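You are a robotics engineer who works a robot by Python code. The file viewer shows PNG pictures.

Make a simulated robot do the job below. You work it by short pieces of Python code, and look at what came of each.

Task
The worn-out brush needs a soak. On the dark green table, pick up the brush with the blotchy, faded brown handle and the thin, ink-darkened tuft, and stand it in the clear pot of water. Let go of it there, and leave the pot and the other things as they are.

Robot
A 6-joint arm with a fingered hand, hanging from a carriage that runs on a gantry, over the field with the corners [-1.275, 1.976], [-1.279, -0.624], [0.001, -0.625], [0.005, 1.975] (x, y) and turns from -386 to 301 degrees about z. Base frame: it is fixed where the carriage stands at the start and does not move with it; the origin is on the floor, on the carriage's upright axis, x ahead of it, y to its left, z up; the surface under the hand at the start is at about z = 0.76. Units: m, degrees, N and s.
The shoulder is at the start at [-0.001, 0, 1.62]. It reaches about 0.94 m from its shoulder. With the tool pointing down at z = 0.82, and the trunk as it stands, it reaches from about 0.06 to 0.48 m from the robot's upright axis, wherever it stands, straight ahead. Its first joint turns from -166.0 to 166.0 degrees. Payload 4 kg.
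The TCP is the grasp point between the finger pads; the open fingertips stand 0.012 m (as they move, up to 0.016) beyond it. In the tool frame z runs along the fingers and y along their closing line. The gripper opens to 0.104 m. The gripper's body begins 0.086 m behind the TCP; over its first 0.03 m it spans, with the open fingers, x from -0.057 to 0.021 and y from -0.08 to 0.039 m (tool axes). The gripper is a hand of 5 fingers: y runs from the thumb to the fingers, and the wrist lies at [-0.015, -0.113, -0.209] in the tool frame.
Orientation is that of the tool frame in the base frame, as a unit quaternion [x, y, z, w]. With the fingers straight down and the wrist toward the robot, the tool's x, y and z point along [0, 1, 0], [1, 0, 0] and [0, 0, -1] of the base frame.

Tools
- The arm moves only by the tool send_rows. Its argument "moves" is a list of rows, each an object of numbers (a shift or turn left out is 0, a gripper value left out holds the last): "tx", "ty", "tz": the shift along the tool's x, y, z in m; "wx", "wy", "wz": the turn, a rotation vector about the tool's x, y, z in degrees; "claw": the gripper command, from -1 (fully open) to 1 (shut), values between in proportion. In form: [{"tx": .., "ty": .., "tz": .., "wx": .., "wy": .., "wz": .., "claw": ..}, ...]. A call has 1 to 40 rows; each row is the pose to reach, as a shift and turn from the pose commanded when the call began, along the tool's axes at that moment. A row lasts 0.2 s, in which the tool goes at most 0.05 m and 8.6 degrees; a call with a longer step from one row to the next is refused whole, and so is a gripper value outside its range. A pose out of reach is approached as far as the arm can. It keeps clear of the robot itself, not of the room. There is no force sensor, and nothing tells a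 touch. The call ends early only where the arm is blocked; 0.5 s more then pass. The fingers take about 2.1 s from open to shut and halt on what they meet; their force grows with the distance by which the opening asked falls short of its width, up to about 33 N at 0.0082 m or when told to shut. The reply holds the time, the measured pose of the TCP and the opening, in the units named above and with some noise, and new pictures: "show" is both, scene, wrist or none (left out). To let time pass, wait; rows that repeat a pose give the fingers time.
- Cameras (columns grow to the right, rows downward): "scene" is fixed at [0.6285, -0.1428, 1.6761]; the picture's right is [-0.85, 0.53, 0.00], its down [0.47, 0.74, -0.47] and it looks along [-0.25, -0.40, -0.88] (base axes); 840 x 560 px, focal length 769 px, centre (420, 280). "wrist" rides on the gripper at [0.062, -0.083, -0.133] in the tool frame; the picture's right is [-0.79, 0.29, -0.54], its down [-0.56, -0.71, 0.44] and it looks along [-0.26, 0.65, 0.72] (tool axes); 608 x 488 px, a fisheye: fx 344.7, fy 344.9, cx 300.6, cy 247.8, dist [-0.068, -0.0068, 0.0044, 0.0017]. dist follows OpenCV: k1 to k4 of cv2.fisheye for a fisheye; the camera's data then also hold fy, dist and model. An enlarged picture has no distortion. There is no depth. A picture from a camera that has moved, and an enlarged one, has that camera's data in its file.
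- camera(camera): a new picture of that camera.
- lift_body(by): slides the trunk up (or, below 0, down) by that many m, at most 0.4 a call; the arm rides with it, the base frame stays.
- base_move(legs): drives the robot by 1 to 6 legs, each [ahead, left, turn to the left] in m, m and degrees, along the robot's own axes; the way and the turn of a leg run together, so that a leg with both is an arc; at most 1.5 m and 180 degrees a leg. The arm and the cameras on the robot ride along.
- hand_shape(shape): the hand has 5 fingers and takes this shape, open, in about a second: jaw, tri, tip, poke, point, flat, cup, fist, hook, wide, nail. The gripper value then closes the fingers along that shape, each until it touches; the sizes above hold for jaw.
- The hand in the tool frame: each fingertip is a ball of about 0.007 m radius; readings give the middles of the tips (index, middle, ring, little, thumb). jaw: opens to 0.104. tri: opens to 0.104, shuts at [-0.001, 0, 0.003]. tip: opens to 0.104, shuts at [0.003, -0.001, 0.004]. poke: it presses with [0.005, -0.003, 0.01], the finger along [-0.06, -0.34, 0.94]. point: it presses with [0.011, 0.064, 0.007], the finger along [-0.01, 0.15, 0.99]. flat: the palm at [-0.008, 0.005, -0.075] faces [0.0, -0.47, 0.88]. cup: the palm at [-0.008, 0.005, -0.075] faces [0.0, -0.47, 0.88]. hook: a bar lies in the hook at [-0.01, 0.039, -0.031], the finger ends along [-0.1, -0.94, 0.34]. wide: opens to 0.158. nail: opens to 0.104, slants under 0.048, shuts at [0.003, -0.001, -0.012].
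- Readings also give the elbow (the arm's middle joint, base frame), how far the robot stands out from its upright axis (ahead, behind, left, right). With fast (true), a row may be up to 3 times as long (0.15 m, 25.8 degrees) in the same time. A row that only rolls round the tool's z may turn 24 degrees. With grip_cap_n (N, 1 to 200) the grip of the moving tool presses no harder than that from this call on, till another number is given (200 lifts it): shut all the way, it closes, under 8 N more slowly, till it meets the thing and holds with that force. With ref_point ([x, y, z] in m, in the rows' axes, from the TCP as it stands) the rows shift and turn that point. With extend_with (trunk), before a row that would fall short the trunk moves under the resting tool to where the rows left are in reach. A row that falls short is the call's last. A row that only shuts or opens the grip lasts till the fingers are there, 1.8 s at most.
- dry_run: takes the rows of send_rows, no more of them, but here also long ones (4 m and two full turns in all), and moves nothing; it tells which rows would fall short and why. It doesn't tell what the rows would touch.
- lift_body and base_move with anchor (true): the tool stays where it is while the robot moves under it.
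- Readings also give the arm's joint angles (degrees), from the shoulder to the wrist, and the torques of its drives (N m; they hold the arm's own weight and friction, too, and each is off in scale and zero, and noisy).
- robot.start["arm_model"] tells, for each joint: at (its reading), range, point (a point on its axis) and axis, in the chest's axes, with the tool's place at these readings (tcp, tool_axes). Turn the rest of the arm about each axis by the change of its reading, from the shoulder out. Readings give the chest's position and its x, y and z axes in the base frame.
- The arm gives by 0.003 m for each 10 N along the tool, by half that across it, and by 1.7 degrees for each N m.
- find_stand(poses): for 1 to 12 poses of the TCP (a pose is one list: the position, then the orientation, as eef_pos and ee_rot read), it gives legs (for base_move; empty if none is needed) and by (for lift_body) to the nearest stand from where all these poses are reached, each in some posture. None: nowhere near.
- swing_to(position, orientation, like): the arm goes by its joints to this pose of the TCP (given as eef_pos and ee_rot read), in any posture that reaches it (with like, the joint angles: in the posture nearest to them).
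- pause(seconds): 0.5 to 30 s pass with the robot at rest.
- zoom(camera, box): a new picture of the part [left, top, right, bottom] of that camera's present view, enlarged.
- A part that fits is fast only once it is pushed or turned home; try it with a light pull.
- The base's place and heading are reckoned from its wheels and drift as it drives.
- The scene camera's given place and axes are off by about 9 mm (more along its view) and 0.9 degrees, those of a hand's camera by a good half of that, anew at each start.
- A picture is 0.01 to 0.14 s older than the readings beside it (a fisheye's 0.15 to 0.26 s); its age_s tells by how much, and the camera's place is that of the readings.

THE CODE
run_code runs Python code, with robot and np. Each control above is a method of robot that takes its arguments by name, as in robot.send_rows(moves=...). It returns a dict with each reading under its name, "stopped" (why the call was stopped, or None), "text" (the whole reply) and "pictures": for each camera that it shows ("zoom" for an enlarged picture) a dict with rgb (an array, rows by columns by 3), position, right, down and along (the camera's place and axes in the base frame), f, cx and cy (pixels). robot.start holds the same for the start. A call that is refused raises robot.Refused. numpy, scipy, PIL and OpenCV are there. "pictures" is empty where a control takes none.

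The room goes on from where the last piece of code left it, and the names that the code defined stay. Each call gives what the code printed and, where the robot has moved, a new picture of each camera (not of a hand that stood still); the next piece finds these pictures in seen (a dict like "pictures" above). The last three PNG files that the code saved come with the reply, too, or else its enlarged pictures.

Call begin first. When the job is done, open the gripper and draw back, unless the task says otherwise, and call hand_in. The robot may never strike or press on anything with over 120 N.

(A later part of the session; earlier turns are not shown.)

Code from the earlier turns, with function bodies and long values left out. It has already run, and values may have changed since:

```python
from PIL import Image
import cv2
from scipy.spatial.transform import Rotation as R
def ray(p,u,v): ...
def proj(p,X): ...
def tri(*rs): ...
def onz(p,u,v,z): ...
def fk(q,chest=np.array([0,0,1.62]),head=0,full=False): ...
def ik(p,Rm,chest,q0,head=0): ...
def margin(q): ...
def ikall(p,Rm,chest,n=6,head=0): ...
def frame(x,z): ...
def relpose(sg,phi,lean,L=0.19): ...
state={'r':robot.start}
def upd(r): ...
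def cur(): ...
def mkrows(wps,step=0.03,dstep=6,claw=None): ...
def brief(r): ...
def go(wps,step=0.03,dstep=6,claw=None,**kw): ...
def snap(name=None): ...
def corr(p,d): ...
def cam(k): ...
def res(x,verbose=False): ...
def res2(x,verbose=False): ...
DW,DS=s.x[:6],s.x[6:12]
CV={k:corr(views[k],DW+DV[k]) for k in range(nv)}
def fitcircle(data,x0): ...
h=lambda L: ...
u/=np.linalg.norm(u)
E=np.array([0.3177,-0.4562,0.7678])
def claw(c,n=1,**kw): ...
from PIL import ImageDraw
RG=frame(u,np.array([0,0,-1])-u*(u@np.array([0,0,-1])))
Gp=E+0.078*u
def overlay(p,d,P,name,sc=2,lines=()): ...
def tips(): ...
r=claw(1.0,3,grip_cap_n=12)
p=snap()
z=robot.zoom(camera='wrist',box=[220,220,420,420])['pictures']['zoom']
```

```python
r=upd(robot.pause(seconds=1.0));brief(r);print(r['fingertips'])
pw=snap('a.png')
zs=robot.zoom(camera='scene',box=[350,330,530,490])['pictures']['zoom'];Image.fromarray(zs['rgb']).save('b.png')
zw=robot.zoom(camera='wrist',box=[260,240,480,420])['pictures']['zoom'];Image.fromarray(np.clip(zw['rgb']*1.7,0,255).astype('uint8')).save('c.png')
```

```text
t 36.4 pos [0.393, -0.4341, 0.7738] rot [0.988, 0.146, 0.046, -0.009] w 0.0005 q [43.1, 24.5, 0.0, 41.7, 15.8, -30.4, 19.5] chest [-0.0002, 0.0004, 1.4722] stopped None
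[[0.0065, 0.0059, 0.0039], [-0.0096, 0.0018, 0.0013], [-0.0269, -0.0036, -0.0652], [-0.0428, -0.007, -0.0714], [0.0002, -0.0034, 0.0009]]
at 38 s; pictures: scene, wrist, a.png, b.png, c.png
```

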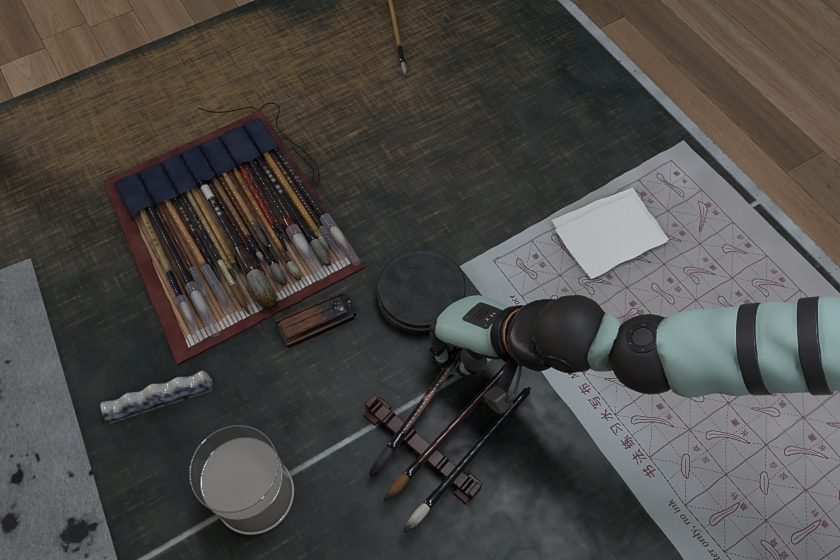

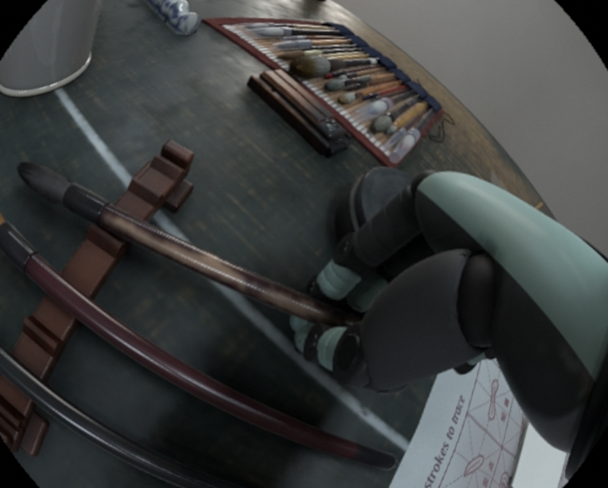

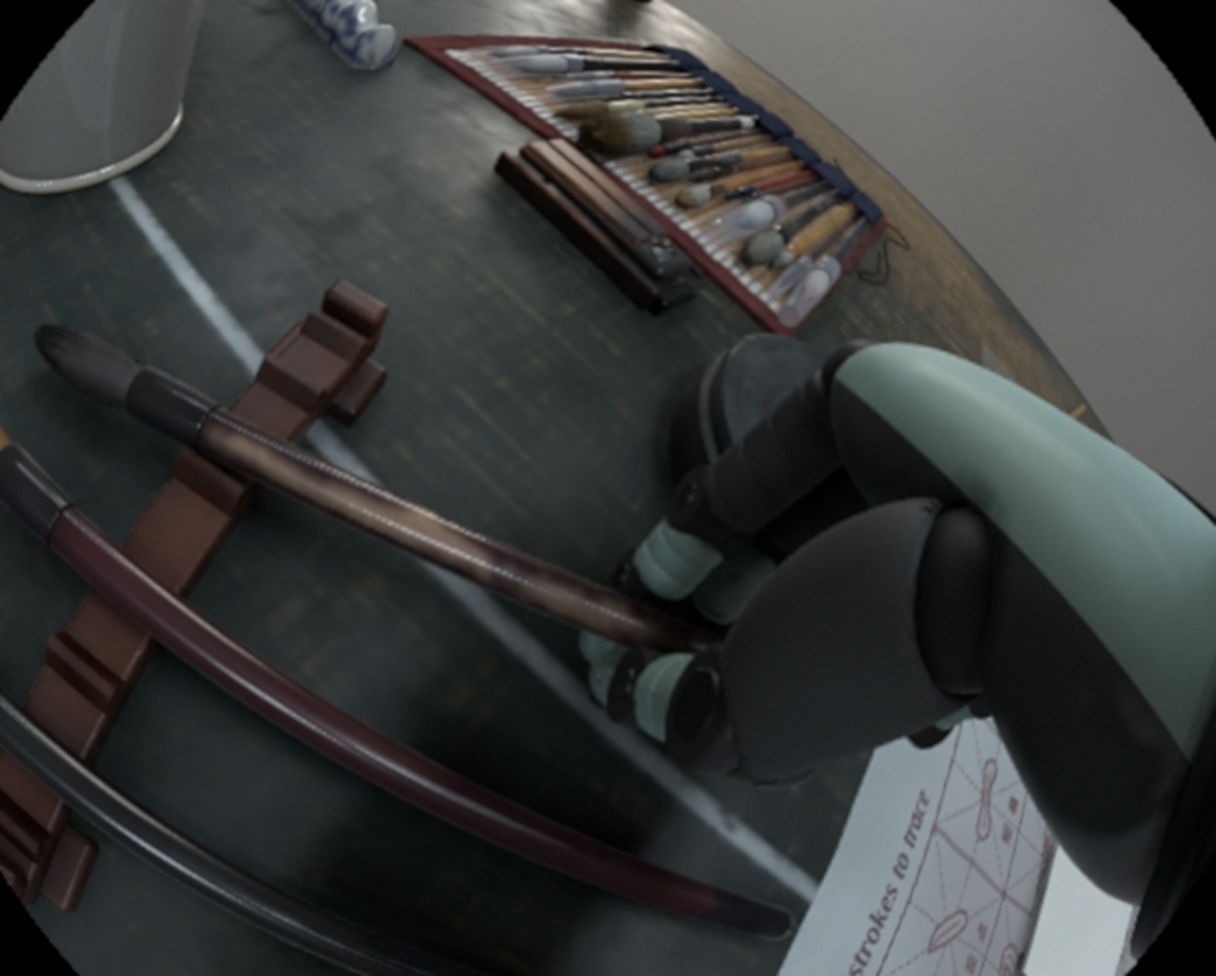

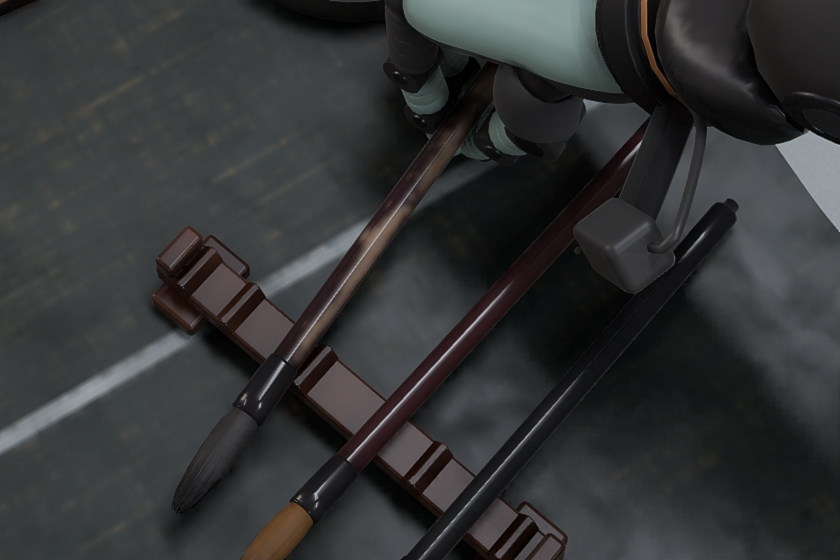

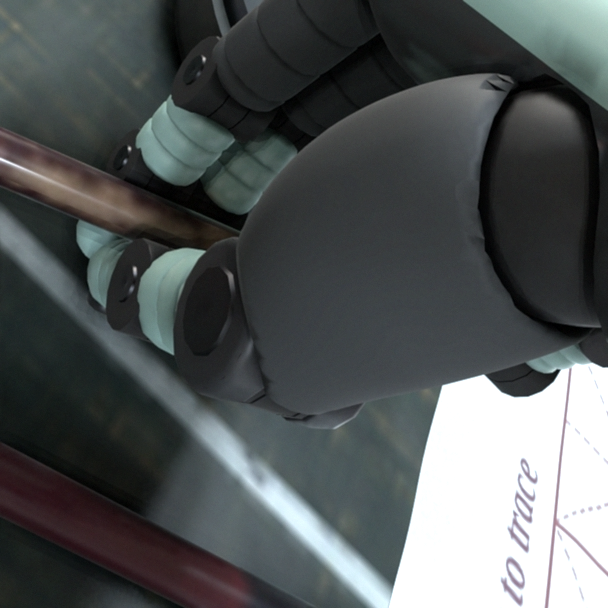

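```python
cw=corr(pw,DW);cs=corr(zs,DS)
p,Rm=cur()
for n,a_,b_ in (('tip',(176,511),(38,333)),('fer/handle',(285,362),(207,427))):
    X,e=tri(ray(cs,*a_),ray(cw,b_[0]/2,b_[1]/2));print(n,X,e,Rm.T@(X-p))
for c in (0.92,0.85,0.78,0.71,0.62,0.5,0.4):
    claw(c,2,grip_cap_n=5)
r=upd(robot.pause(seconds=1.5));brief(r)
pw=snap('a.png')
zs=robot.zoom(camera='scene',box=[350,310,550,490])['pictures']['zoom'];Image.fromarray(zs['rgb']).save('b.png')
zw=robot.zoom(camera='wrist',box=[220,220,420,420])['pictures']['zoom'];Image.fromarray(np.clip(zw['rgb']*1.5,0,255).astype('uint8')).save('c.png')
```

```text
tip [ 0.5489 -0.3675  0.7811] [0.0003, 0.0003] [ 0.1684 -0.0187  0.0086]
fer/handle [ 0.4928 -0.3908  0.7854] [0.0001, 0.0001] [ 0.1086 -0.0126 -0.0014]
claw 0.92 w 0.0052 [[0.0058, 0.0077, 0.0039], [-0.01, 0.0073, 0.0032], [-0.0269, -0.0051, -0.0614], [-0.0419, -0.0104, -0.0652], [0.0001, -0.0083, 0.002]] None
claw 0.85 w 0.007 [[0.0068, 0.0109, 0.0036], [-0.0101, 0.0111, 0.0043], [-0.0265, -0.007, -0.0563], [-0.0426, -0.0102, -0.0619], [-0.0004, -0.0121, 0.0026]] None
claw 0.78 w 0.0106 [[0.0071, 0.0135, 0.0041], [-0.0106, 0.013, 0.0047], [-0.0265, -0.007, -0.0563], [-0.0426, -0.0102, -0.0619], [0.0004, -0.0142, 0.0028]] None
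claw 0.71 w 0.0141 [[0.0066, 0.0153, 0.0049], [-0.0102, 0.0148, 0.0049], [-0.0265, -0.007, -0.0563], [-0.0426, -0.0102, -0.0619], [0.0004, -0.0165, 0.0023]] None
claw 0.62 w 0.0179 [[0.0074, 0.0171, 0.0036], [-0.0103, 0.0165, 0.0046], [-0.0265, -0.007, -0.0563], [-0.0426, -0.0102, -0.0619], [-0.0004, -0.0185, 0.0031]] None
claw 0.5 w 0.0235 [[0.0064, 0.0194, 0.0043], [-0.0094, 0.0203, 0.0039], [-0.0265, -0.007, -0.0563], [-0.0426, -0.0102, -0.0619], [-0.0009, -0.0207, 0.003]] None
claw 0.4 w 0.0292 [[0.0085, 0.023, 0.0043], [-0.0098, 0.023, 0.0041], [-0.0265, -0.007, -0.0563], [-0.0426, -0.0102, -0.0619], [0.0005, -0.0222, 0.003]] None
t 45.2 pos [0.393, -0.4341, 0.7738] rot [0.988, 0.146, 0.046, -0.009] w 0.0292 q [43.1, 24.5, 0.0, 41.7, 15.8, -30.4, 19.5] chest [-0.0002, 0.0004, 1.4722] stopped None
at 46 s; pictures: scene, wrist, a.png, b.png, c.png
```

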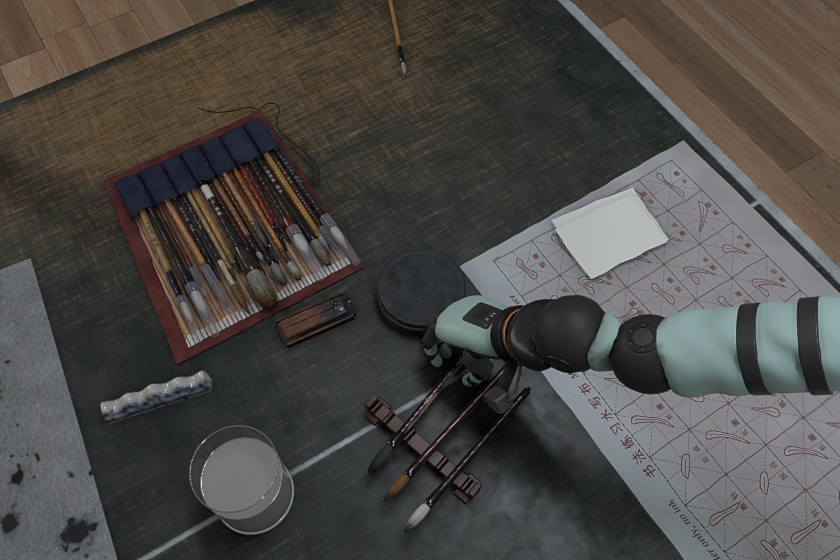

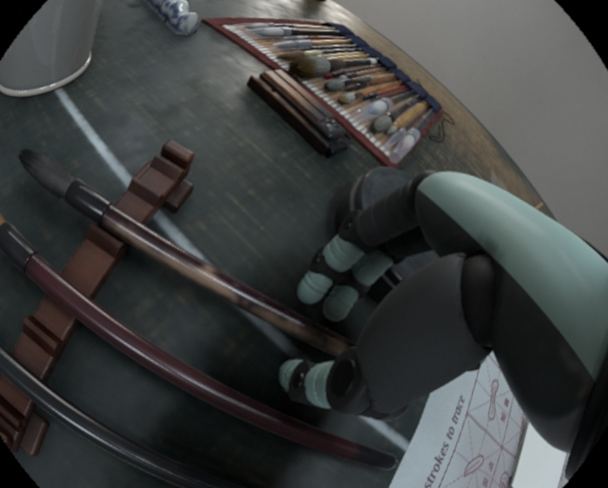

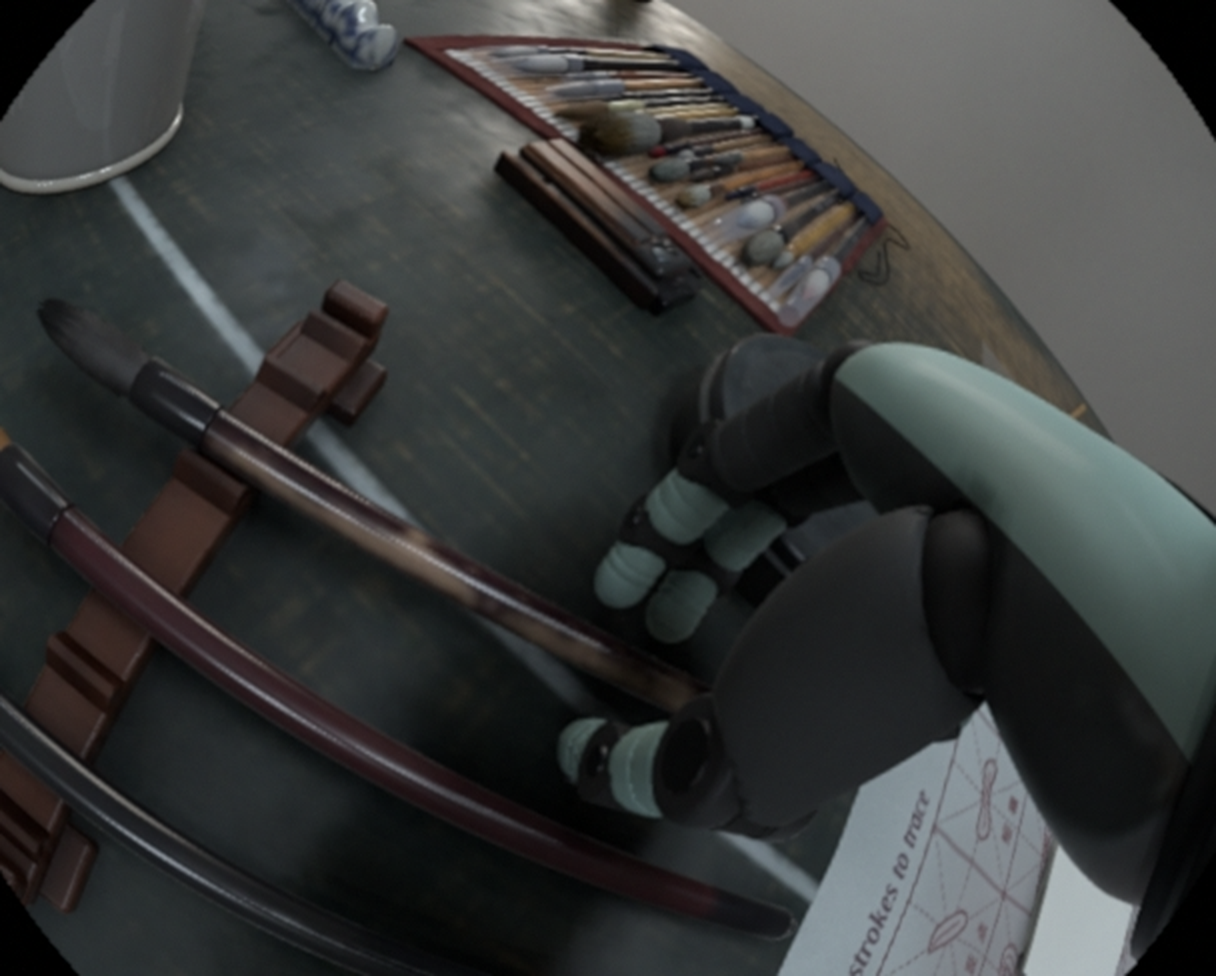

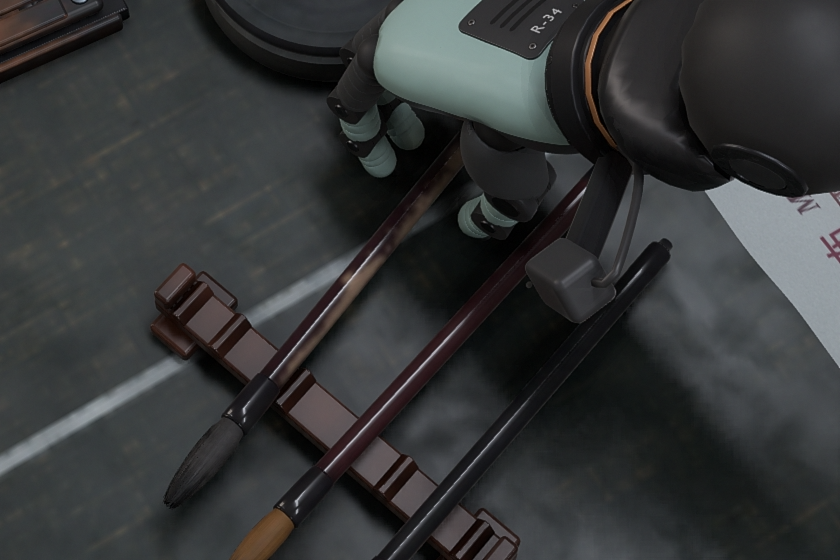

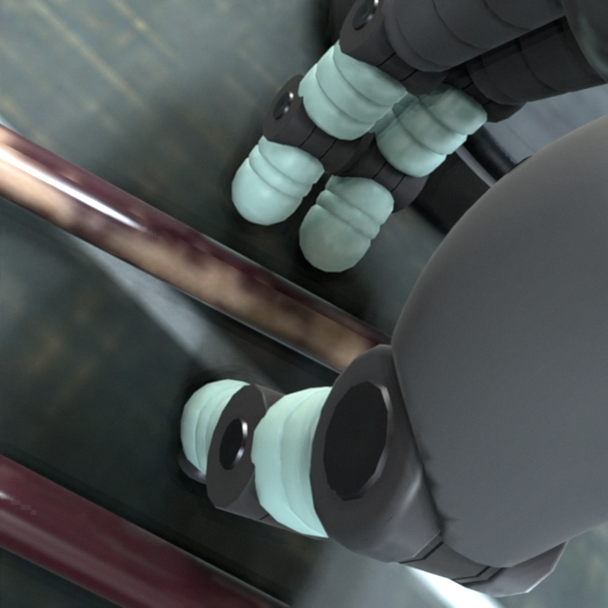

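```python
cw=corr(pw,DW);cs=corr(zs,DS);cz=corr(zw,DW)
p,Rm=cur()
for n,a_,b_ in (('index',(380,161),(264,192)),('middle',(408,134),(332,240)),('thumb',(474,221),(213,420)),('iDIP',(353,146),(283,105)),('iPIP',(337,107),(365,12)),('tIP',(489,222),(233,443))):
    X,e=tri(ray(cs,*a_),ray(cz,*b_));print(n,X,e,Rm.T@(X-p))
Q={}
for n,a_,b_ in (('tip',(167,504),(42,306)),('fer/handle',(267,384),(212,426))):
    X,e=tri(ray(cs,*a_),ray(cw,b_[0]/2,b_[1]/2));print(n,X,e,Rm.T@(X-p));Q[n]=X
def plane(rs):
    D=np.array([d for o,d in rs]);n=np.linalg.svd(D)[2][-1];return rs[0][0],n
def line2(ra,rb,near):
    (o1,n1),(o2,n2)=plane(ra),plane(rb);d=np.cross(n1,n2);d/=np.linalg.norm(d)
    X=np.linalg.solve(np.array([n1,n2,d]),[n1@o1,n2@o2,d@near]);return X,d,np.degrees(np.arccos(abs(n1@n2)))
X,d,ang=line2([ray(cs,*q) for q in [(267,384),(350,282),(440,172)]],[ray(cz,*q) for q in [(0,165),(180,262),(360,350)]]+[ray(cw,106,213)],p)
d*=np.sign(d[0]);print(X,d,ang,Rm.T@(X-p),Rm.T@d)
```

```text
index [ 0.4046 -0.4516  0.7707] [0.0002, 0.0002] [0.0058 0.0201 0.0036]
middle [ 0.3879 -0.4563  0.769 ] [0.0004, 0.0004] [-0.0117  0.0198  0.0036]
thumb [ 0.3866 -0.41    0.7707] [0.0004, 0.0004] [ 0.0005 -0.0249  0.0033]
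iDIP [ 0.4141 -0.4575  0.7861] [0.0001, 0.0001] [ 0.0146  0.0284 -0.0111]
iPIP [ 0.4157 -0.4673  0.8078] [0.0002, 0.0002] [ 0.0153  0.0383 -0.0329]
tIP [ 0.3856 -0.4025  0.7849] [0.0006, 0.0006] [ 0.003  -0.0324 -0.0107]
tip [ 0.5488 -0.3701  0.7893] [0.0, 0.0] [ 0.1684 -0.0162  0.0003]
fer/handle [ 0.4931 -0.392   0.7841] [0.0003, 0.0003] [ 0.1085 -0.0114 -0.0001]
[ 0.3927 -0.4324  0.7713] [0.9201 0.3733 0.1187] 17.73851617744536 [-0.0001 -0.0017  0.0025] [ 0.9955 -0.0915 -0.0253]
at 46 s; pictures: none, as the robot has not moved
```

```python
r=upd(robot.send_rows(moves=[{'tz':-0.004,'wz':-2.5},{'tz':-0.0035,'wz':-5,'ty':0.0005},{'tz':-0.0035,'wz':-5,'ty':0.0005}]));brief(r)
r=upd(robot.pause(seconds=0.5));brief(r)
claw(0.65,2,grip_cap_n=4)
claw(0.75,2,grip_cap_n=4)
for i in range(4): claw(1.0,2,grip_cap_n=4)
def look(box=[350,310,550,490],wbox=[220,220,420,420]):
    global pw,zs,zw
    pw=snap('a.png')
    zs=robot.zoom(camera='scene',box=box)['pictures']['zoom'];Image.fromarray(zs['rgb']).save('b.png')
    zw=robot.zoom(camera='wrist',box=wbox)['pictures']['zoom'];Image.fromarray(np.clip(zw['rgb']*1.5,0,255).astype('uint8')).save('c.png')
r=upd(robot.pause(seconds=1.0));brief(r);print(r['fingertips'])
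look()
```

```text
t 46.7 pos [0.3919, -0.4349, 0.7769] rot [0.981, 0.188, 0.047, -0.007] w 0.0293 q [45.0, 23.0, 0.0, 45.0, 11.5, -31.0, 15.9] chest [-0.0002, 0.0006, 1.4722] stopped None
t 47.2 pos [0.3919, -0.4341, 0.778] rot [0.981, 0.188, 0.048, -0.006] w 0.0293 q [45.0, 23.0, 0.0, 45.0, 11.5, -30.9, 15.9] chest [-0.0002, 0.0004, 1.4722] stopped None
claw 0.65 w 0.0173 [[0.0076, 0.0179, 0.0042], [-0.0103, 0.0165, 0.0043], [-0.0265, -0.007, -0.0563], [-0.0426, -0.0102, -0.0619], [-0.0007, -0.0181, 0.0025]] None
claw 0.75 w 0.0122 [[0.0074, 0.0141, 0.0042], [-0.0099, 0.0145, 0.0042], [-0.0265, -0.007, -0.0563], [-0.0426, -0.0102, -0.0619], [0.0002, -0.0144, 0.0036]] None
claw 1.0 w 0.0056 [[0.0057, 0.0109, 0.0034], [-0.0108, 0.0101, 0.0047], [-0.0263, -0.0071, -0.0586], [-0.0419, -0.01, -0.0658], [0.0001, -0.0112, 0.0025]] None
claw 1.0 w 0.0055 [[0.0057, 0.0109, 0.0034], [-0.0108, 0.0101, 0.0047], [-0.0263, -0.007, -0.0617], [-0.0416, -0.0076, -0.068], [0.0001, -0.0112, 0.0025]] None
claw 1.0 w 0.0055 [[0.0057, 0.0109, 0.0034], [-0.0108, 0.0101, 0.0047], [-0.0263, -0.007, -0.0617], [-0.0416, -0.0076, -0.068], [0.0001, -0.0112, 0.0025]] None
claw 1.0 w 0.0055 [[0.0057, 0.0109, 0.0034], [-0.0108, 0.0101, 0.0047], [-0.0263, -0.007, -0.0617], [-0.0416, -0.0076, -0.068], [0.0001, -0.0112, 0.0025]] None
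t 52.7 pos [0.392, -0.434, 0.7779] rot [0.981, 0.187, 0.047, -0.006] w 0.0055 q [45.0, 23.0, 0.0, 45.0, 11.5, -30.9, 15.9] chest [-0.0002, 0.0004, 1.4722] stopped None
[[0.0057, 0.0109, 0.0034], [-0.0108, 0.0101, 0.0047], [-0.0263, -0.007, -0.0617], [-0.0416, -0.0076, -0.068], [0.0001, -0.0112, 0.0025]]
at 54 s; pictures: scene, wrist, a.png, b.png, c.png
```

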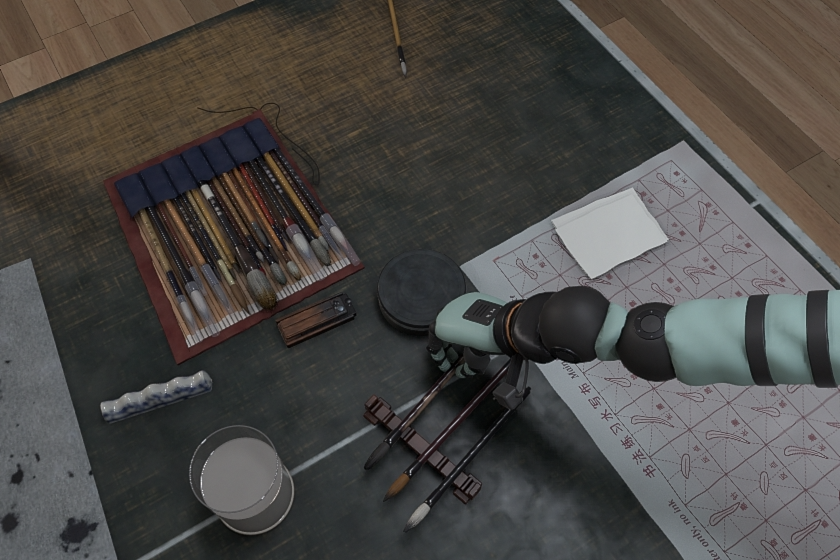

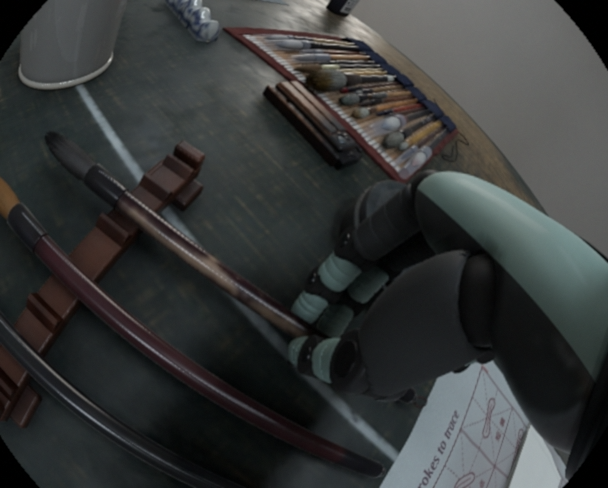

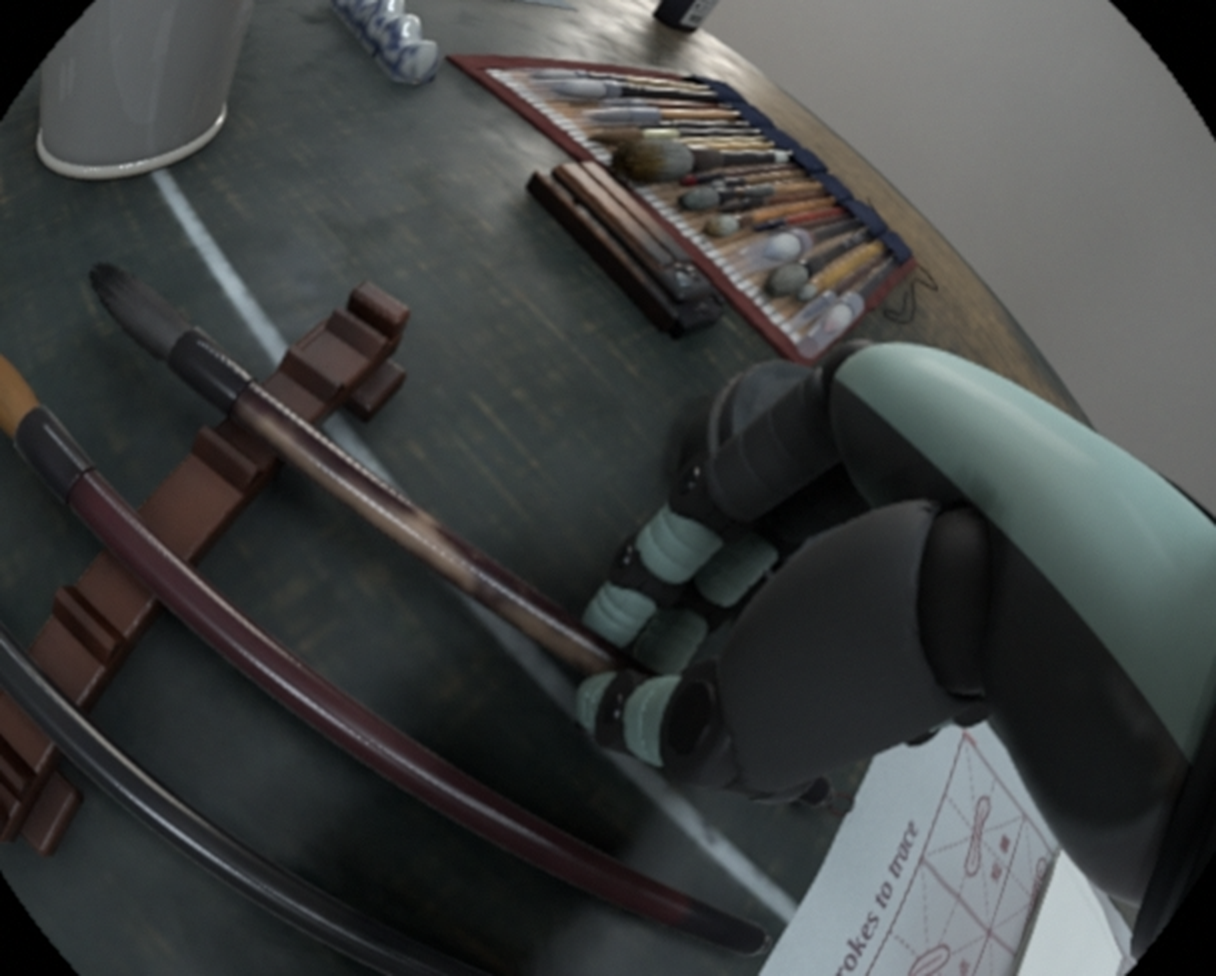

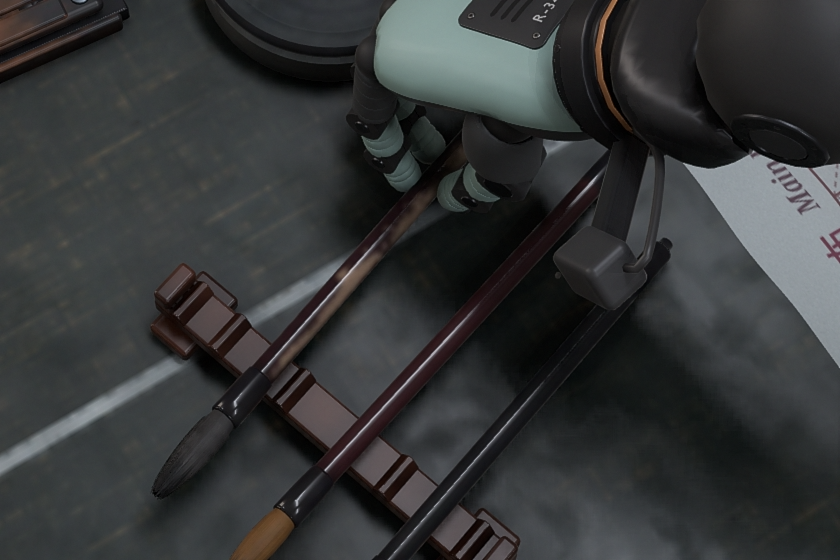

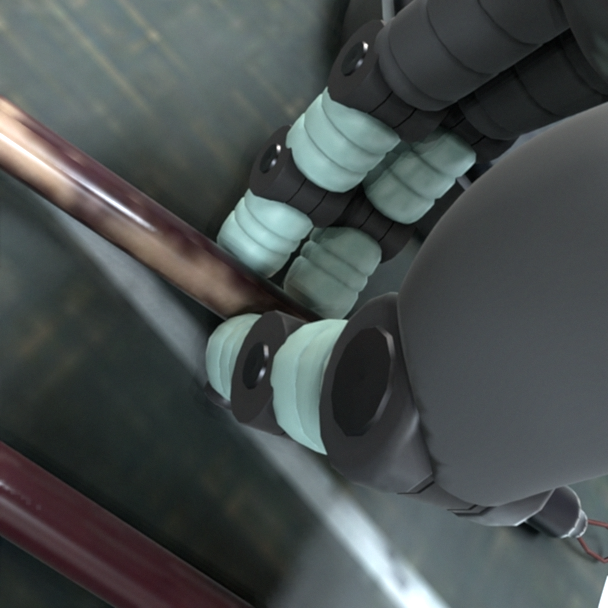

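```python
def inhand(a_,b_):
    p,Rm=cur();X,e=tri(ray(corr(zs,DS),*a_),ray(corr(pw,DW),b_[0]/2,b_[1]/2));print(X,e,Rm.T@(X-p));return Rm.T@(X-p)
inhand((155,494),(96,268));inhand((257,378),(242,398))
p,Rm=cur()
go([(p+[0,0,0.025],Rm)],step=0.004)
r=upd(robot.pause(seconds=1.0));brief(r);print(r['fingertips'])
look()
```

```text
[ 0.5509 -0.3758  0.7911] [0.0006, 0.0006] [0.1697 0.0044 0.0028]
[ 0.4953 -0.3958  0.7849] [0.0004, 0.0004] [0.1103 0.0025 0.0034]
t 55.7 pos [0.3941, -0.4352, 0.8029] rot [0.981, 0.188, 0.046, -0.006] w 0.0033 q [44.8, 20.4, 0.0, 53.8, 12.5, -37.1, 14.4] chest [-0.0002, 0.0004, 1.4722] stopped None
t 56.7 pos [0.394, -0.4354, 0.8028] rot [0.981, 0.187, 0.047, -0.007] w 0.0033 q [44.8, 20.5, 0.0, 53.8, 12.5, -37.1, 14.4] chest [-0.0002, 0.0004, 1.4722] stopped None
[[0.005, 0.0097, 0.004], [-0.0108, 0.0101, 0.0047], [-0.0263, -0.007, -0.0617], [-0.0416, -0.0076, -0.068], [0.0002, -0.0111, 0.0042]]
at 57 s; pictures: scene, wrist, a.png, b.png, c.png
```

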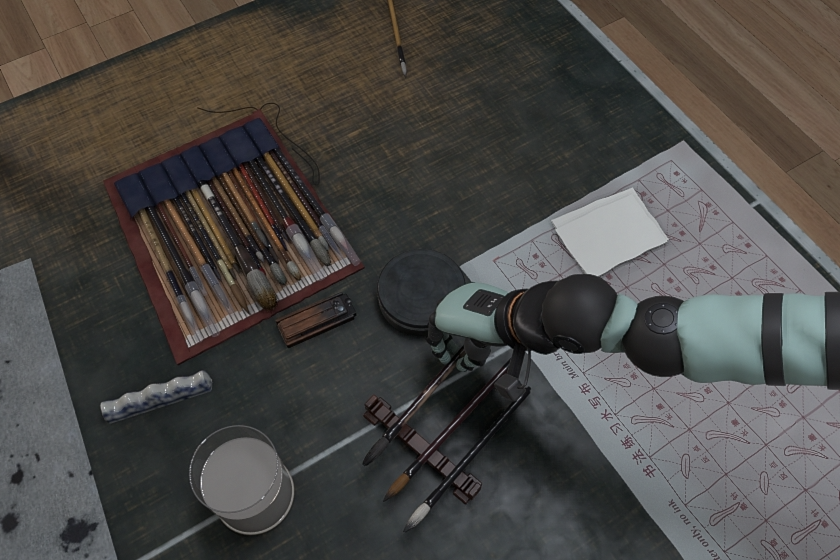

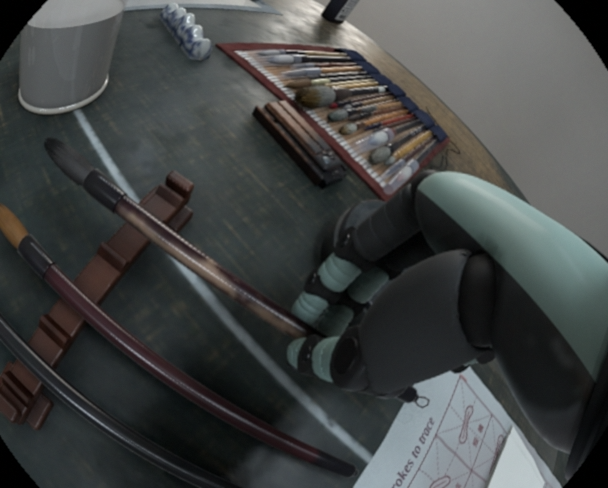

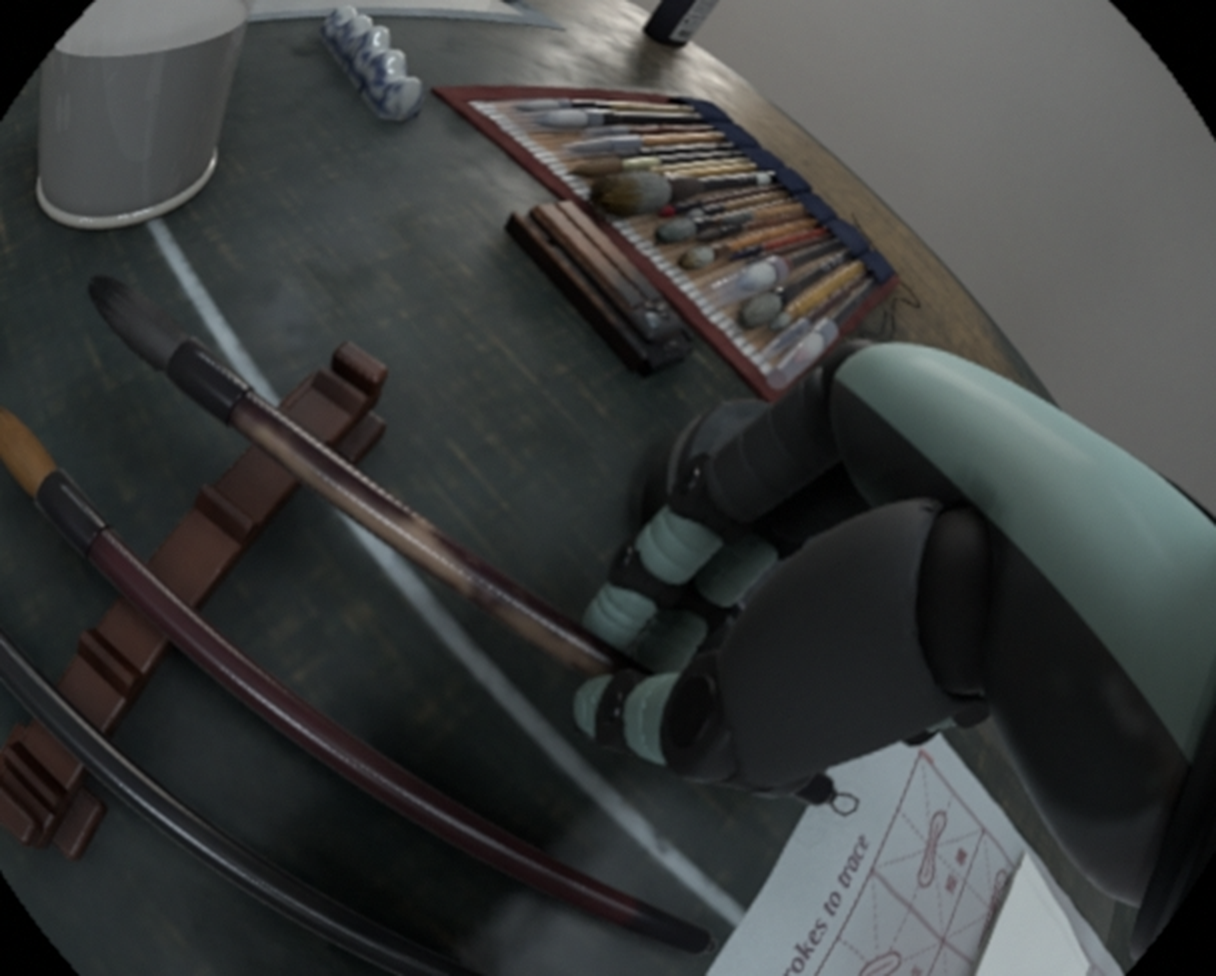

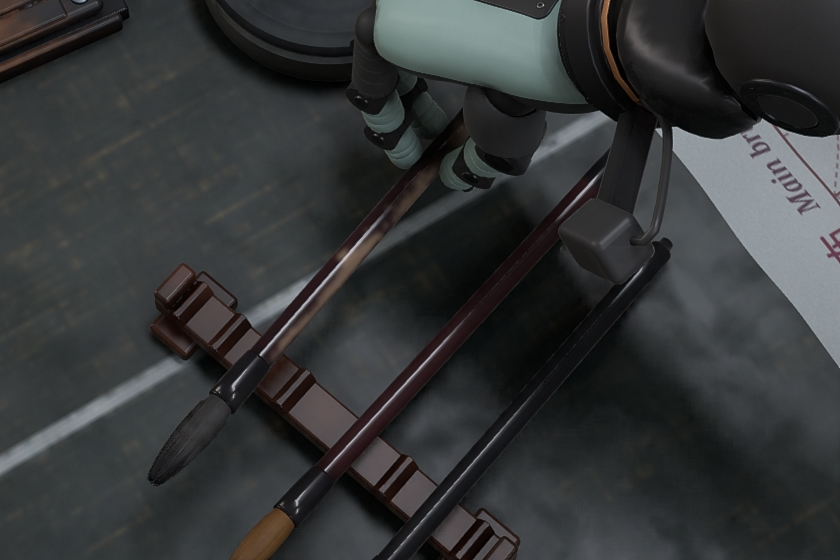

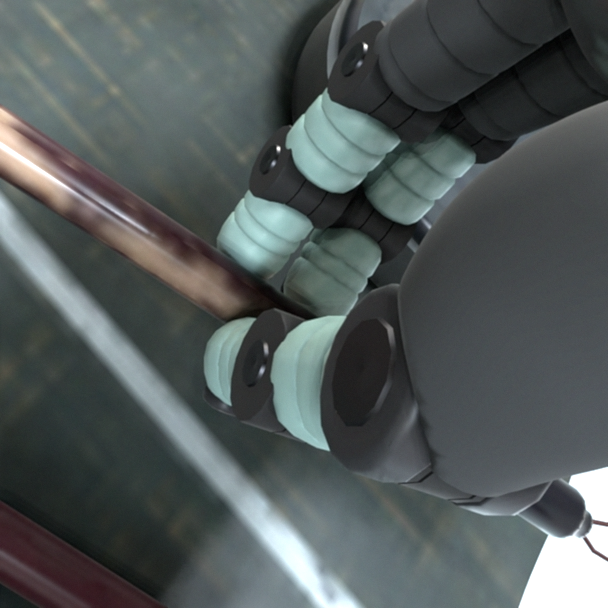

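```python
inhand((151,483),(94,280));inhand((252,364),(238,406))
def shift(i0,i1,box):
    l,t,r_,b=box
    A=cv2.cvtColor(i0,cv2.COLOR_RGB2GRAY).astype('float32');B=cv2.cvtColor(i1,cv2.COLOR_RGB2GRAY).astype('float32')
    m=cv2.matchTemplate(B[t-15:b+15,l-15:r_+15],A[t:b,l:r_],cv2.TM_CCOEFF_NORMED);return np.array(cv2.minMaxLoc(m)[3])-15
r=upd(robot.pause(seconds=2.0));brief(r)
z2_=robot.zoom(camera='scene',box=[350,310,550,490])['pictures']['zoom']
print('creep px',shift(zs['rgb'],z2_['rgb'],(145,410,215,490)))
C=np.array([0.674,-0.4255,0.766])
def pose_yp(yaw,pitch):
    y,pt=np.radians([yaw,pitch]);hd=np.array([np.cos(y),np.sin(y),0])
    x=np.cos(pt)*hd+np.array([0,0,-np.sin(pt)]);z=-np.sin(pt)*hd+np.array([0,0,-np.cos(pt)])
    return frame(x,z)
for cz in (1.4,1.35,1.3,1.25,1.2):
  for yaw in (70,80,90,100,110):
    out=[]
    for pitch,tz,off in ((62,0.0,0.028),(75,0.14,0.0)):
        Rm=pose_yp(yaw,pitch);hd=np.array([np.cos(np.radians(yaw)),np.sin(np.radians(yaw)),0])
        tip=C+off*hd+[0,0,tz];pp=tip-0.17*Rm[:,0]
        q,e=ik(pp,Rm,np.array([0,0,cz]),[25,50,0,50,20,-30,-70])
        out.append((round(e,3),round(margin(q)),np.round(q).astype(int).tolist()))
    print(cz,yaw,out)
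```

```text
[ 0.5517 -0.3746  0.8111] [0.0002, 0.0002] [0.169  0.0015 0.0078]
[ 0.4969 -0.3955  0.8044] [0.0002, 0.0002] [0.1101 0.0007 0.0089]
t 59.2 pos [0.394, -0.4353, 0.8028] rot [0.981, 0.187, 0.047, -0.007] w 0.0033 q [44.8, 20.5, 0.0, 53.8, 12.5, -37.1, 14.4] chest [-0.0002, 0.0004, 1.4722] stopped None
creep px [0 0]
1.4 70 [(np.float64(0.056), 10, [23, 55, 0, 12, 32, -5, -54]), (np.float64(0.025), 10, [17, 63, 0, 12, 47, -3, -68])]
1.4 80 [(np.float64(0.043), 10, [25, 54, 0, 12, 24, -2, -58]), (np.float64(0.004), 11, [19, 62, 0, 13, 41, -1, -70])]
1.4 90 [(np.float64(0.032), 10, [28, 54, 0, 12, 16, 0, -63]), (np.float64(0.0), 38, [22, 49, 0, 40, 30, -11, -80])]
1.4 100 [(np.float64(0.026), 10, [31, 54, 0, 12, 6, 1, -69]), (np.float64(0.0), 48, [27, 44, 0, 50, 16, -16, -82])]
1.4 110 [(np.float64(0.026), 10, [34, 54, 0, 12, -4, 1, -74]), (np.float64(0.0), 51, [32, 42, 0, 53, 0, -17, -81])]
1.35 70 [(np.float64(0.039), 10, [22, 58, 0, 12, 36, -7, -56]), (np.float64(0.015), 10, [17, 67, 0, 12, 51, -6, -71])]
1.35 80 [(np.float64(0.024), 10, [24, 58, 0, 12, 29, -5, -60]), (np.float64(0.0), 30, [19, 57, 0, 32, 43, -12, -80])]
1.35 90 [(np.float64(0.012), 10, [26, 57, 0, 12, 20, -3, -64]), (np.float64(0.0), 48, [22, 49, 0, 50, 31, -19, -85])]
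1.35 100 [(np.float64(0.003), 10, [30, 57, 0, 12, 9, -2, -69]), (np.float64(0.0), 56, [27, 44, 0, 58, 17, -24, -84])]
1.35 110 [(np.float64(0.002), 10, [34, 57, 0, 12, -4, -2, -74]), (np.float64(0.0), 59, [32, 43, 0, 61, 0, -26, -81])]
1.3 70 [(np.float64(0.025), 10, [21, 62, 0, 12, 40, -10, -58]), (np.float64(0.007), 10, [16, 71, 0, 12, 53, -8, -75])]
1.3 80 [(np.float64(0.009), 10, [22, 62, 0, 12, 33, -8, -62]), (np.float64(0.0), 39, [18, 57, 0, 42, 45, -18, -88])]
1.3 90 [(np.float64(0.0), 27, [25, 54, 0, 29, 23, -15, -69]), (np.float64(0.0), 51, [22, 50, 0, 56, 33, -26, -90])]
1.3 100 [(np.float64(0.0), 36, [30, 49, 0, 38, 10, -19, -72]), (np.float64(0.0), 62, [26, 46, 0, 64, 18, -31, -87])]
1.3 110 [(np.float64(0.0), 37, [34, 48, 0, 39, -4, -20, -72]), (np.float64(0.0), 65, [32, 44, 0, 67, 0, -33, -81])]
1.25 70 [(np.float64(0.014), 9, [20, 66, 0, 11, 44, -13, -61]), (np.float64(0.001), 9, [16, 76, 0, 11, 55, -10, -78])]
1.25 80 [(np.float64(0.0), 24, [22, 59, 0, 26, 37, -18, -69]), (np.float64(0.0), 36, [18, 59, 0, 47, 48, -24, -93])]
1.25 90 [(np.float64(0.0), 41, [25, 51, 0, 43, 25, -26, -74]), (np.float64(0.0), 49, [22, 53, 0, 60, 35, -31, -94])]
1.25 100 [(np.float64(0.0), 47, [29, 48, 0, 49, 11, -29, -74]), (np.float64(0.0), 64, [26, 49, 0, 68, 20, -37, -90])]
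1.25 110 [(np.float64(0.0), 48, [34, 47, 0, 50, -5, -29, -72]), (np.float64(0.0), 68, [32, 47, 0, 70, 0, -40, -81])]
1.2 70 [(np.float64(0.005), 9, [19, 71, 0, 11, 47, -16, -65]), (np.float64(0.0), 21, [16, 75, 0, 23, 58, -16, -87])]
1.2 80 [(np.float64(0.0), 36, [21, 58, 0, 38, 40, -27, -76]), (np.float64(0.0), 34, [18, 63, 0, 50, 50, -27, -98])]
1.2 90 [(np.float64(0.0), 49, [25, 52, 0, 51, 27, -33, -78]), (np.float64(0.0), 46, [21, 56, 0, 63, 38, -36, -99])]
1.2 100 [(np.float64(0.0), 54, [29, 49, 0, 56, 12, -37, -76]), (np.float64(0.0), 62, [26, 52, 0, 70, 22, -43, -92])]
1.2 110 [(np.float64(0.0), 55, [34, 48, 0, 57, -5, -37, -71]), (np.float64(0.0), 70, [32, 51, 0, 73, 0, -45, -81])]
at 59 s; pictures: scene, wrist, 100_zoom.png
```

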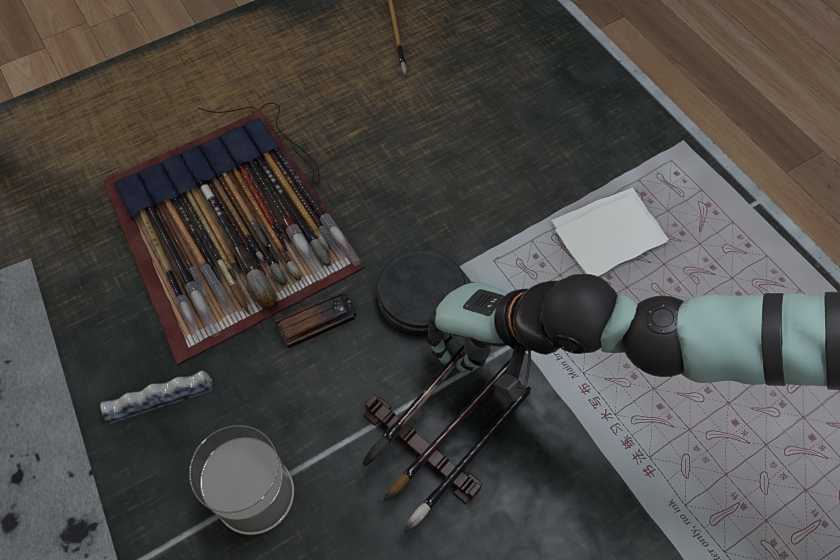

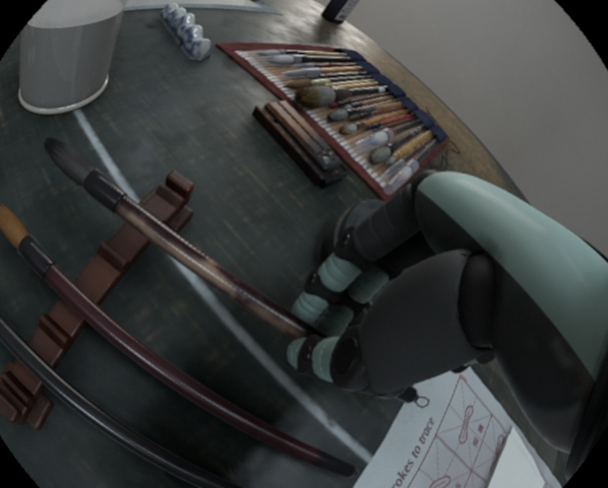

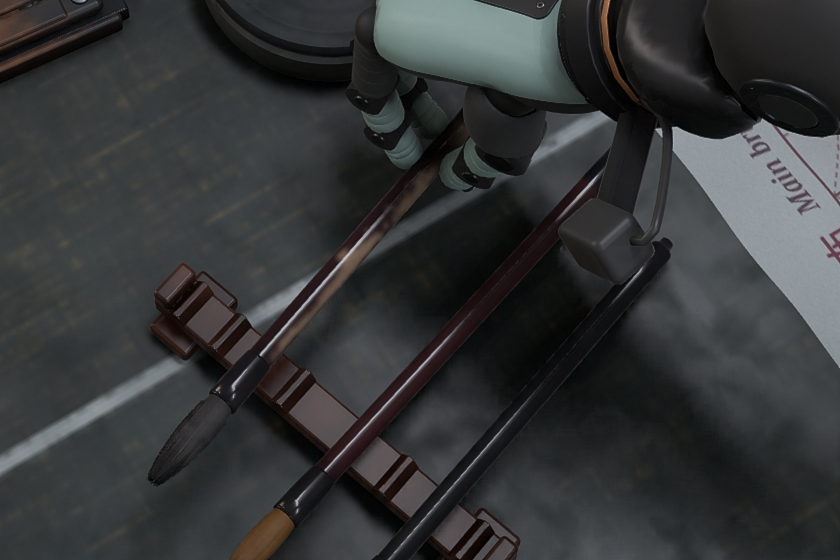

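```python
print('jug',onz(CV[0],19,145,0.76),'bowls',onz(CV[0],125,85,0.78),onz(CV[0],165,74,0.78),'brushpot',onz(CV[0],222,48,0.76))
p,Rm=cur()
def checkpath(wps,cz,q,start):
    pa,Ra=start
    for pb,Rb in wps:
        pb=np.array(pb);rv=R.from_matrix(Ra.T@Rb).as_rotvec()
        for s in (0.33,0.66,1):
            pp=pa+s*(pb-pa);RR=Ra@R.from_rotvec(s*rv).as_matrix()
            q,e=ik(pp,RR,np.array([0,0,cz]),q)
            P=fk(q,np.array([0,0,cz]),full=True)[2]
            print(cz,pp,'tip',pp+RR@[0.169,0,0.008],round(e,4),round(margin(q)),np.round(q).astype(int),'minlinkz',round(min(x[2] for x in P),2))
        pa,Ra=pb,Rb
    return q
W1=[(p+[0,0,0.045],Rm),(np.array([0.44,-0.31,0.86]),pose_yp(50,5)),(np.array([0.48,-0.29,0.93]),pose_yp(70,35))]
q=checkpath(W1,1.472,state['r']['joint angles'],(p,Rm))
W2=[(np.array([0.56,-0.32,0.99]),pose_yp(105,72)),(np.array([0.58,-0.36,1.07]),pose_yp(105,75))]
q=checkpath([W1[-1]]+W2,1.26,q,W1[-1])
```

```text
jug [ 0.3968 -0.0395  0.76  ] bowls [ 0.6568 -0.0961  0.78  ] [ 0.7644 -0.1298  0.78  ] brushpot [ 1.0621 -0.1295  0.76  ]
1.472 [ 0.394  -0.4353  0.8176] tip [ 0.5511 -0.3731  0.8257] 0.0 56 [ 45  20   0  58  13 -40  14] minlinkz 0.97
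1.472 [ 0.394  -0.4353  0.8325] tip [ 0.5511 -0.3731  0.8406] 0.0 60 [ 45  19   0  62  14 -43  13] minlinkz 0.98
1.472 [ 0.394  -0.4353  0.8478] tip [ 0.5511 -0.3731  0.8559] 0.0 64 [ 44  18   0  66  15 -46  12] minlinkz 1.0
1.472 [ 0.4092 -0.394   0.8518] tip [ 0.5543 -0.307   0.8497] 0.0 66 [ 40  15   0  71  15 -49   5] minlinkz 1.0
1.472 [ 0.4244 -0.3526  0.8559] tip [ 0.5531 -0.2435  0.8435] 0.0 65 [ 36  12   0  76  15 -50  -2] minlinkz 1.01
1.472 [ 0.44 -0.31  0.86] tip [ 0.5478 -0.1816  0.8373] 0.0 63 [ 31  10   0  79  16 -52  -8] minlinkz 1.01
1.472 [ 0.4532 -0.3034  0.8831] tip [ 0.5429 -0.1694  0.832 ] 0.0 54 [ 23  12   0  81  30 -51 -25] minlinkz 1.03
1.472 [ 0.4664 -0.2968  0.9062] tip [ 0.5354 -0.1636  0.828 ] 0.0 43 [ 17  13   0  81  41 -49 -41] minlinkz 1.05
1.472 [ 0.48 -0.29  0.93] tip [ 0.5258 -0.1642  0.8265] 0.0 35 [ 12  15   0  81  49 -45 -55] minlinkz 1.06
1.26 [ 0.48 -0.29  0.93] tip [ 0.5258 -0.1642  0.8265] 0.0272 0 [  10   27    0  105   84  -56 -101] minlinkz 0.94
1.26 [ 0.48 -0.29  0.93] tip [ 0.5258 -0.1642  0.8265] 0.0272 0 [  10   27    0  105   84  -56 -101] minlinkz 0.94
1.26 [ 0.48 -0.29  0.93] tip [ 0.5258 -0.1642  0.8265] 0.0272 0 [  10   27    0  105   84  -56 -101] minlinkz 0.94
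1.26 [ 0.5064 -0.2999  0.9498] tip [ 0.5283 -0.1928  0.8206] 0.0 4 [   9   28    0  105   80  -54 -111] minlinkz 0.95
1.26 [ 0.5328 -0.3098  0.9696] tip [ 0.5351 -0.2307  0.8201] 0.0 28 [  11   22    0  107   56  -51 -103] minlinkz 0.93
1.26 [ 0.56 -0.32  0.99] tip [ 0.5485 -0.2769  0.8268] 0.0 39 [ 17  18   0 108  29 -47 -96] minlinkz 0.91
1.26 [ 0.5666 -0.3332  1.0164] tip [ 0.5558 -0.2928  0.8525] 0.0 39 [ 18  21   0 108  28 -50 -97] minlinkz 0.92
1.26 [ 0.5732 -0.3464  1.0428] tip [ 0.5631 -0.3088  0.8782] 0.0 40 [ 20  25   0 107  28 -52 -99] minlinkz 0.93
1.26 [ 0.58 -0.36  1.07] tip [ 0.5707 -0.3252  0.9047] 0.0 41 [  21   28    0  106   27  -53 -100] minlinkz 0.95
at 59 s; pictures: none, as the robot has not moved
```

```python
q=checkpath(W2,1.472,[12,15,0,81,49,-45,-55],W1[-1])
go(W1[:1],step=0.008)
go(W1[1:2],step=0.01,dstep=2.5)
print(state['r']['fingertips'])
go(W1[2:3],step=0.01,dstep=2.5)
print(state['r']['fingertips'])
snap('a.png')
```

```text
1.472 [ 0.5064 -0.2999  0.9498] tip [ 0.5283 -0.1928  0.8206] 0.0 43 [ 12  13   0  81  41 -34 -62] minlinkz 1.06
1.472 [ 0.5328 -0.3098  0.9696] tip [ 0.5351 -0.2307  0.8201] 0.0 53 [ 14  12   0  80  31 -24 -69] minlinkz 1.06
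1.472 [ 0.56 -0.32  0.99] tip [ 0.5485 -0.2769  0.8268] 0.0 66 [ 19  11   0  78  18 -14 -79] minlinkz 1.05
1.472 [ 0.5666 -0.3332  1.0164] tip [ 0.5558 -0.2928  0.8525] 0.0 67 [ 20  13   0  80  17 -16 -80] minlinkz 1.08
1.472 [ 0.5732 -0.3464  1.0428] tip [ 0.5631 -0.3088  0.8782] 0.0 65 [ 21  14   0  82  16 -19 -82] minlinkz 1.1
1.472 [ 0.58 -0.36  1.07] tip [ 0.5707 -0.3252  0.9047] 0.0 63 [ 23  16   0  84  15 -21 -83] minlinkz 1.12
t 60.9 pos [0.3918, -0.4342, 0.8482] rot [0.981, 0.187, 0.047, -0.007] w 0.0062 q [44.4, 17.8, 0.0, 66.3, 14.9, -46.6, 11.4] chest [-0.0002, 0.0004, 1.4722] stopped None
t 64.1 pos [0.4396, -0.309, 0.8594] rot [0.905, 0.424, -0.041, 0.018] w 0.0034 q [30.5, 10.5, 0.0, 79.1, 15.9, -52.6, -8.2] chest [-0.0001, 0.0003, 1.4722] stopped None
[[0.005, 0.0097, 0.004], [-0.0108, 0.0101, 0.0047], [-0.0263, -0.007, -0.0617], [-0.0416, -0.0076, -0.068], [0.0001, -0.011, 0.0038]]
t 67.5 pos [0.4816, -0.2912, 0.9306] rot [0.782, 0.546, -0.246, 0.175] w 0.0034 q [12.4, 15.2, 0.0, 80.3, 48.5, -44.3, -54.5] chest [-0.0002, 0.0004, 1.4722] stopped None
[[0.005, 0.0097, 0.004], [-0.0108, 0.0101, 0.0047], [-0.0263, -0.007, -0.0617], [-0.0416, -0.0076, -0.068], [0.0001, -0.011, 0.0038]]
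at 68 s; pictures: scene, wrist, a.png
```

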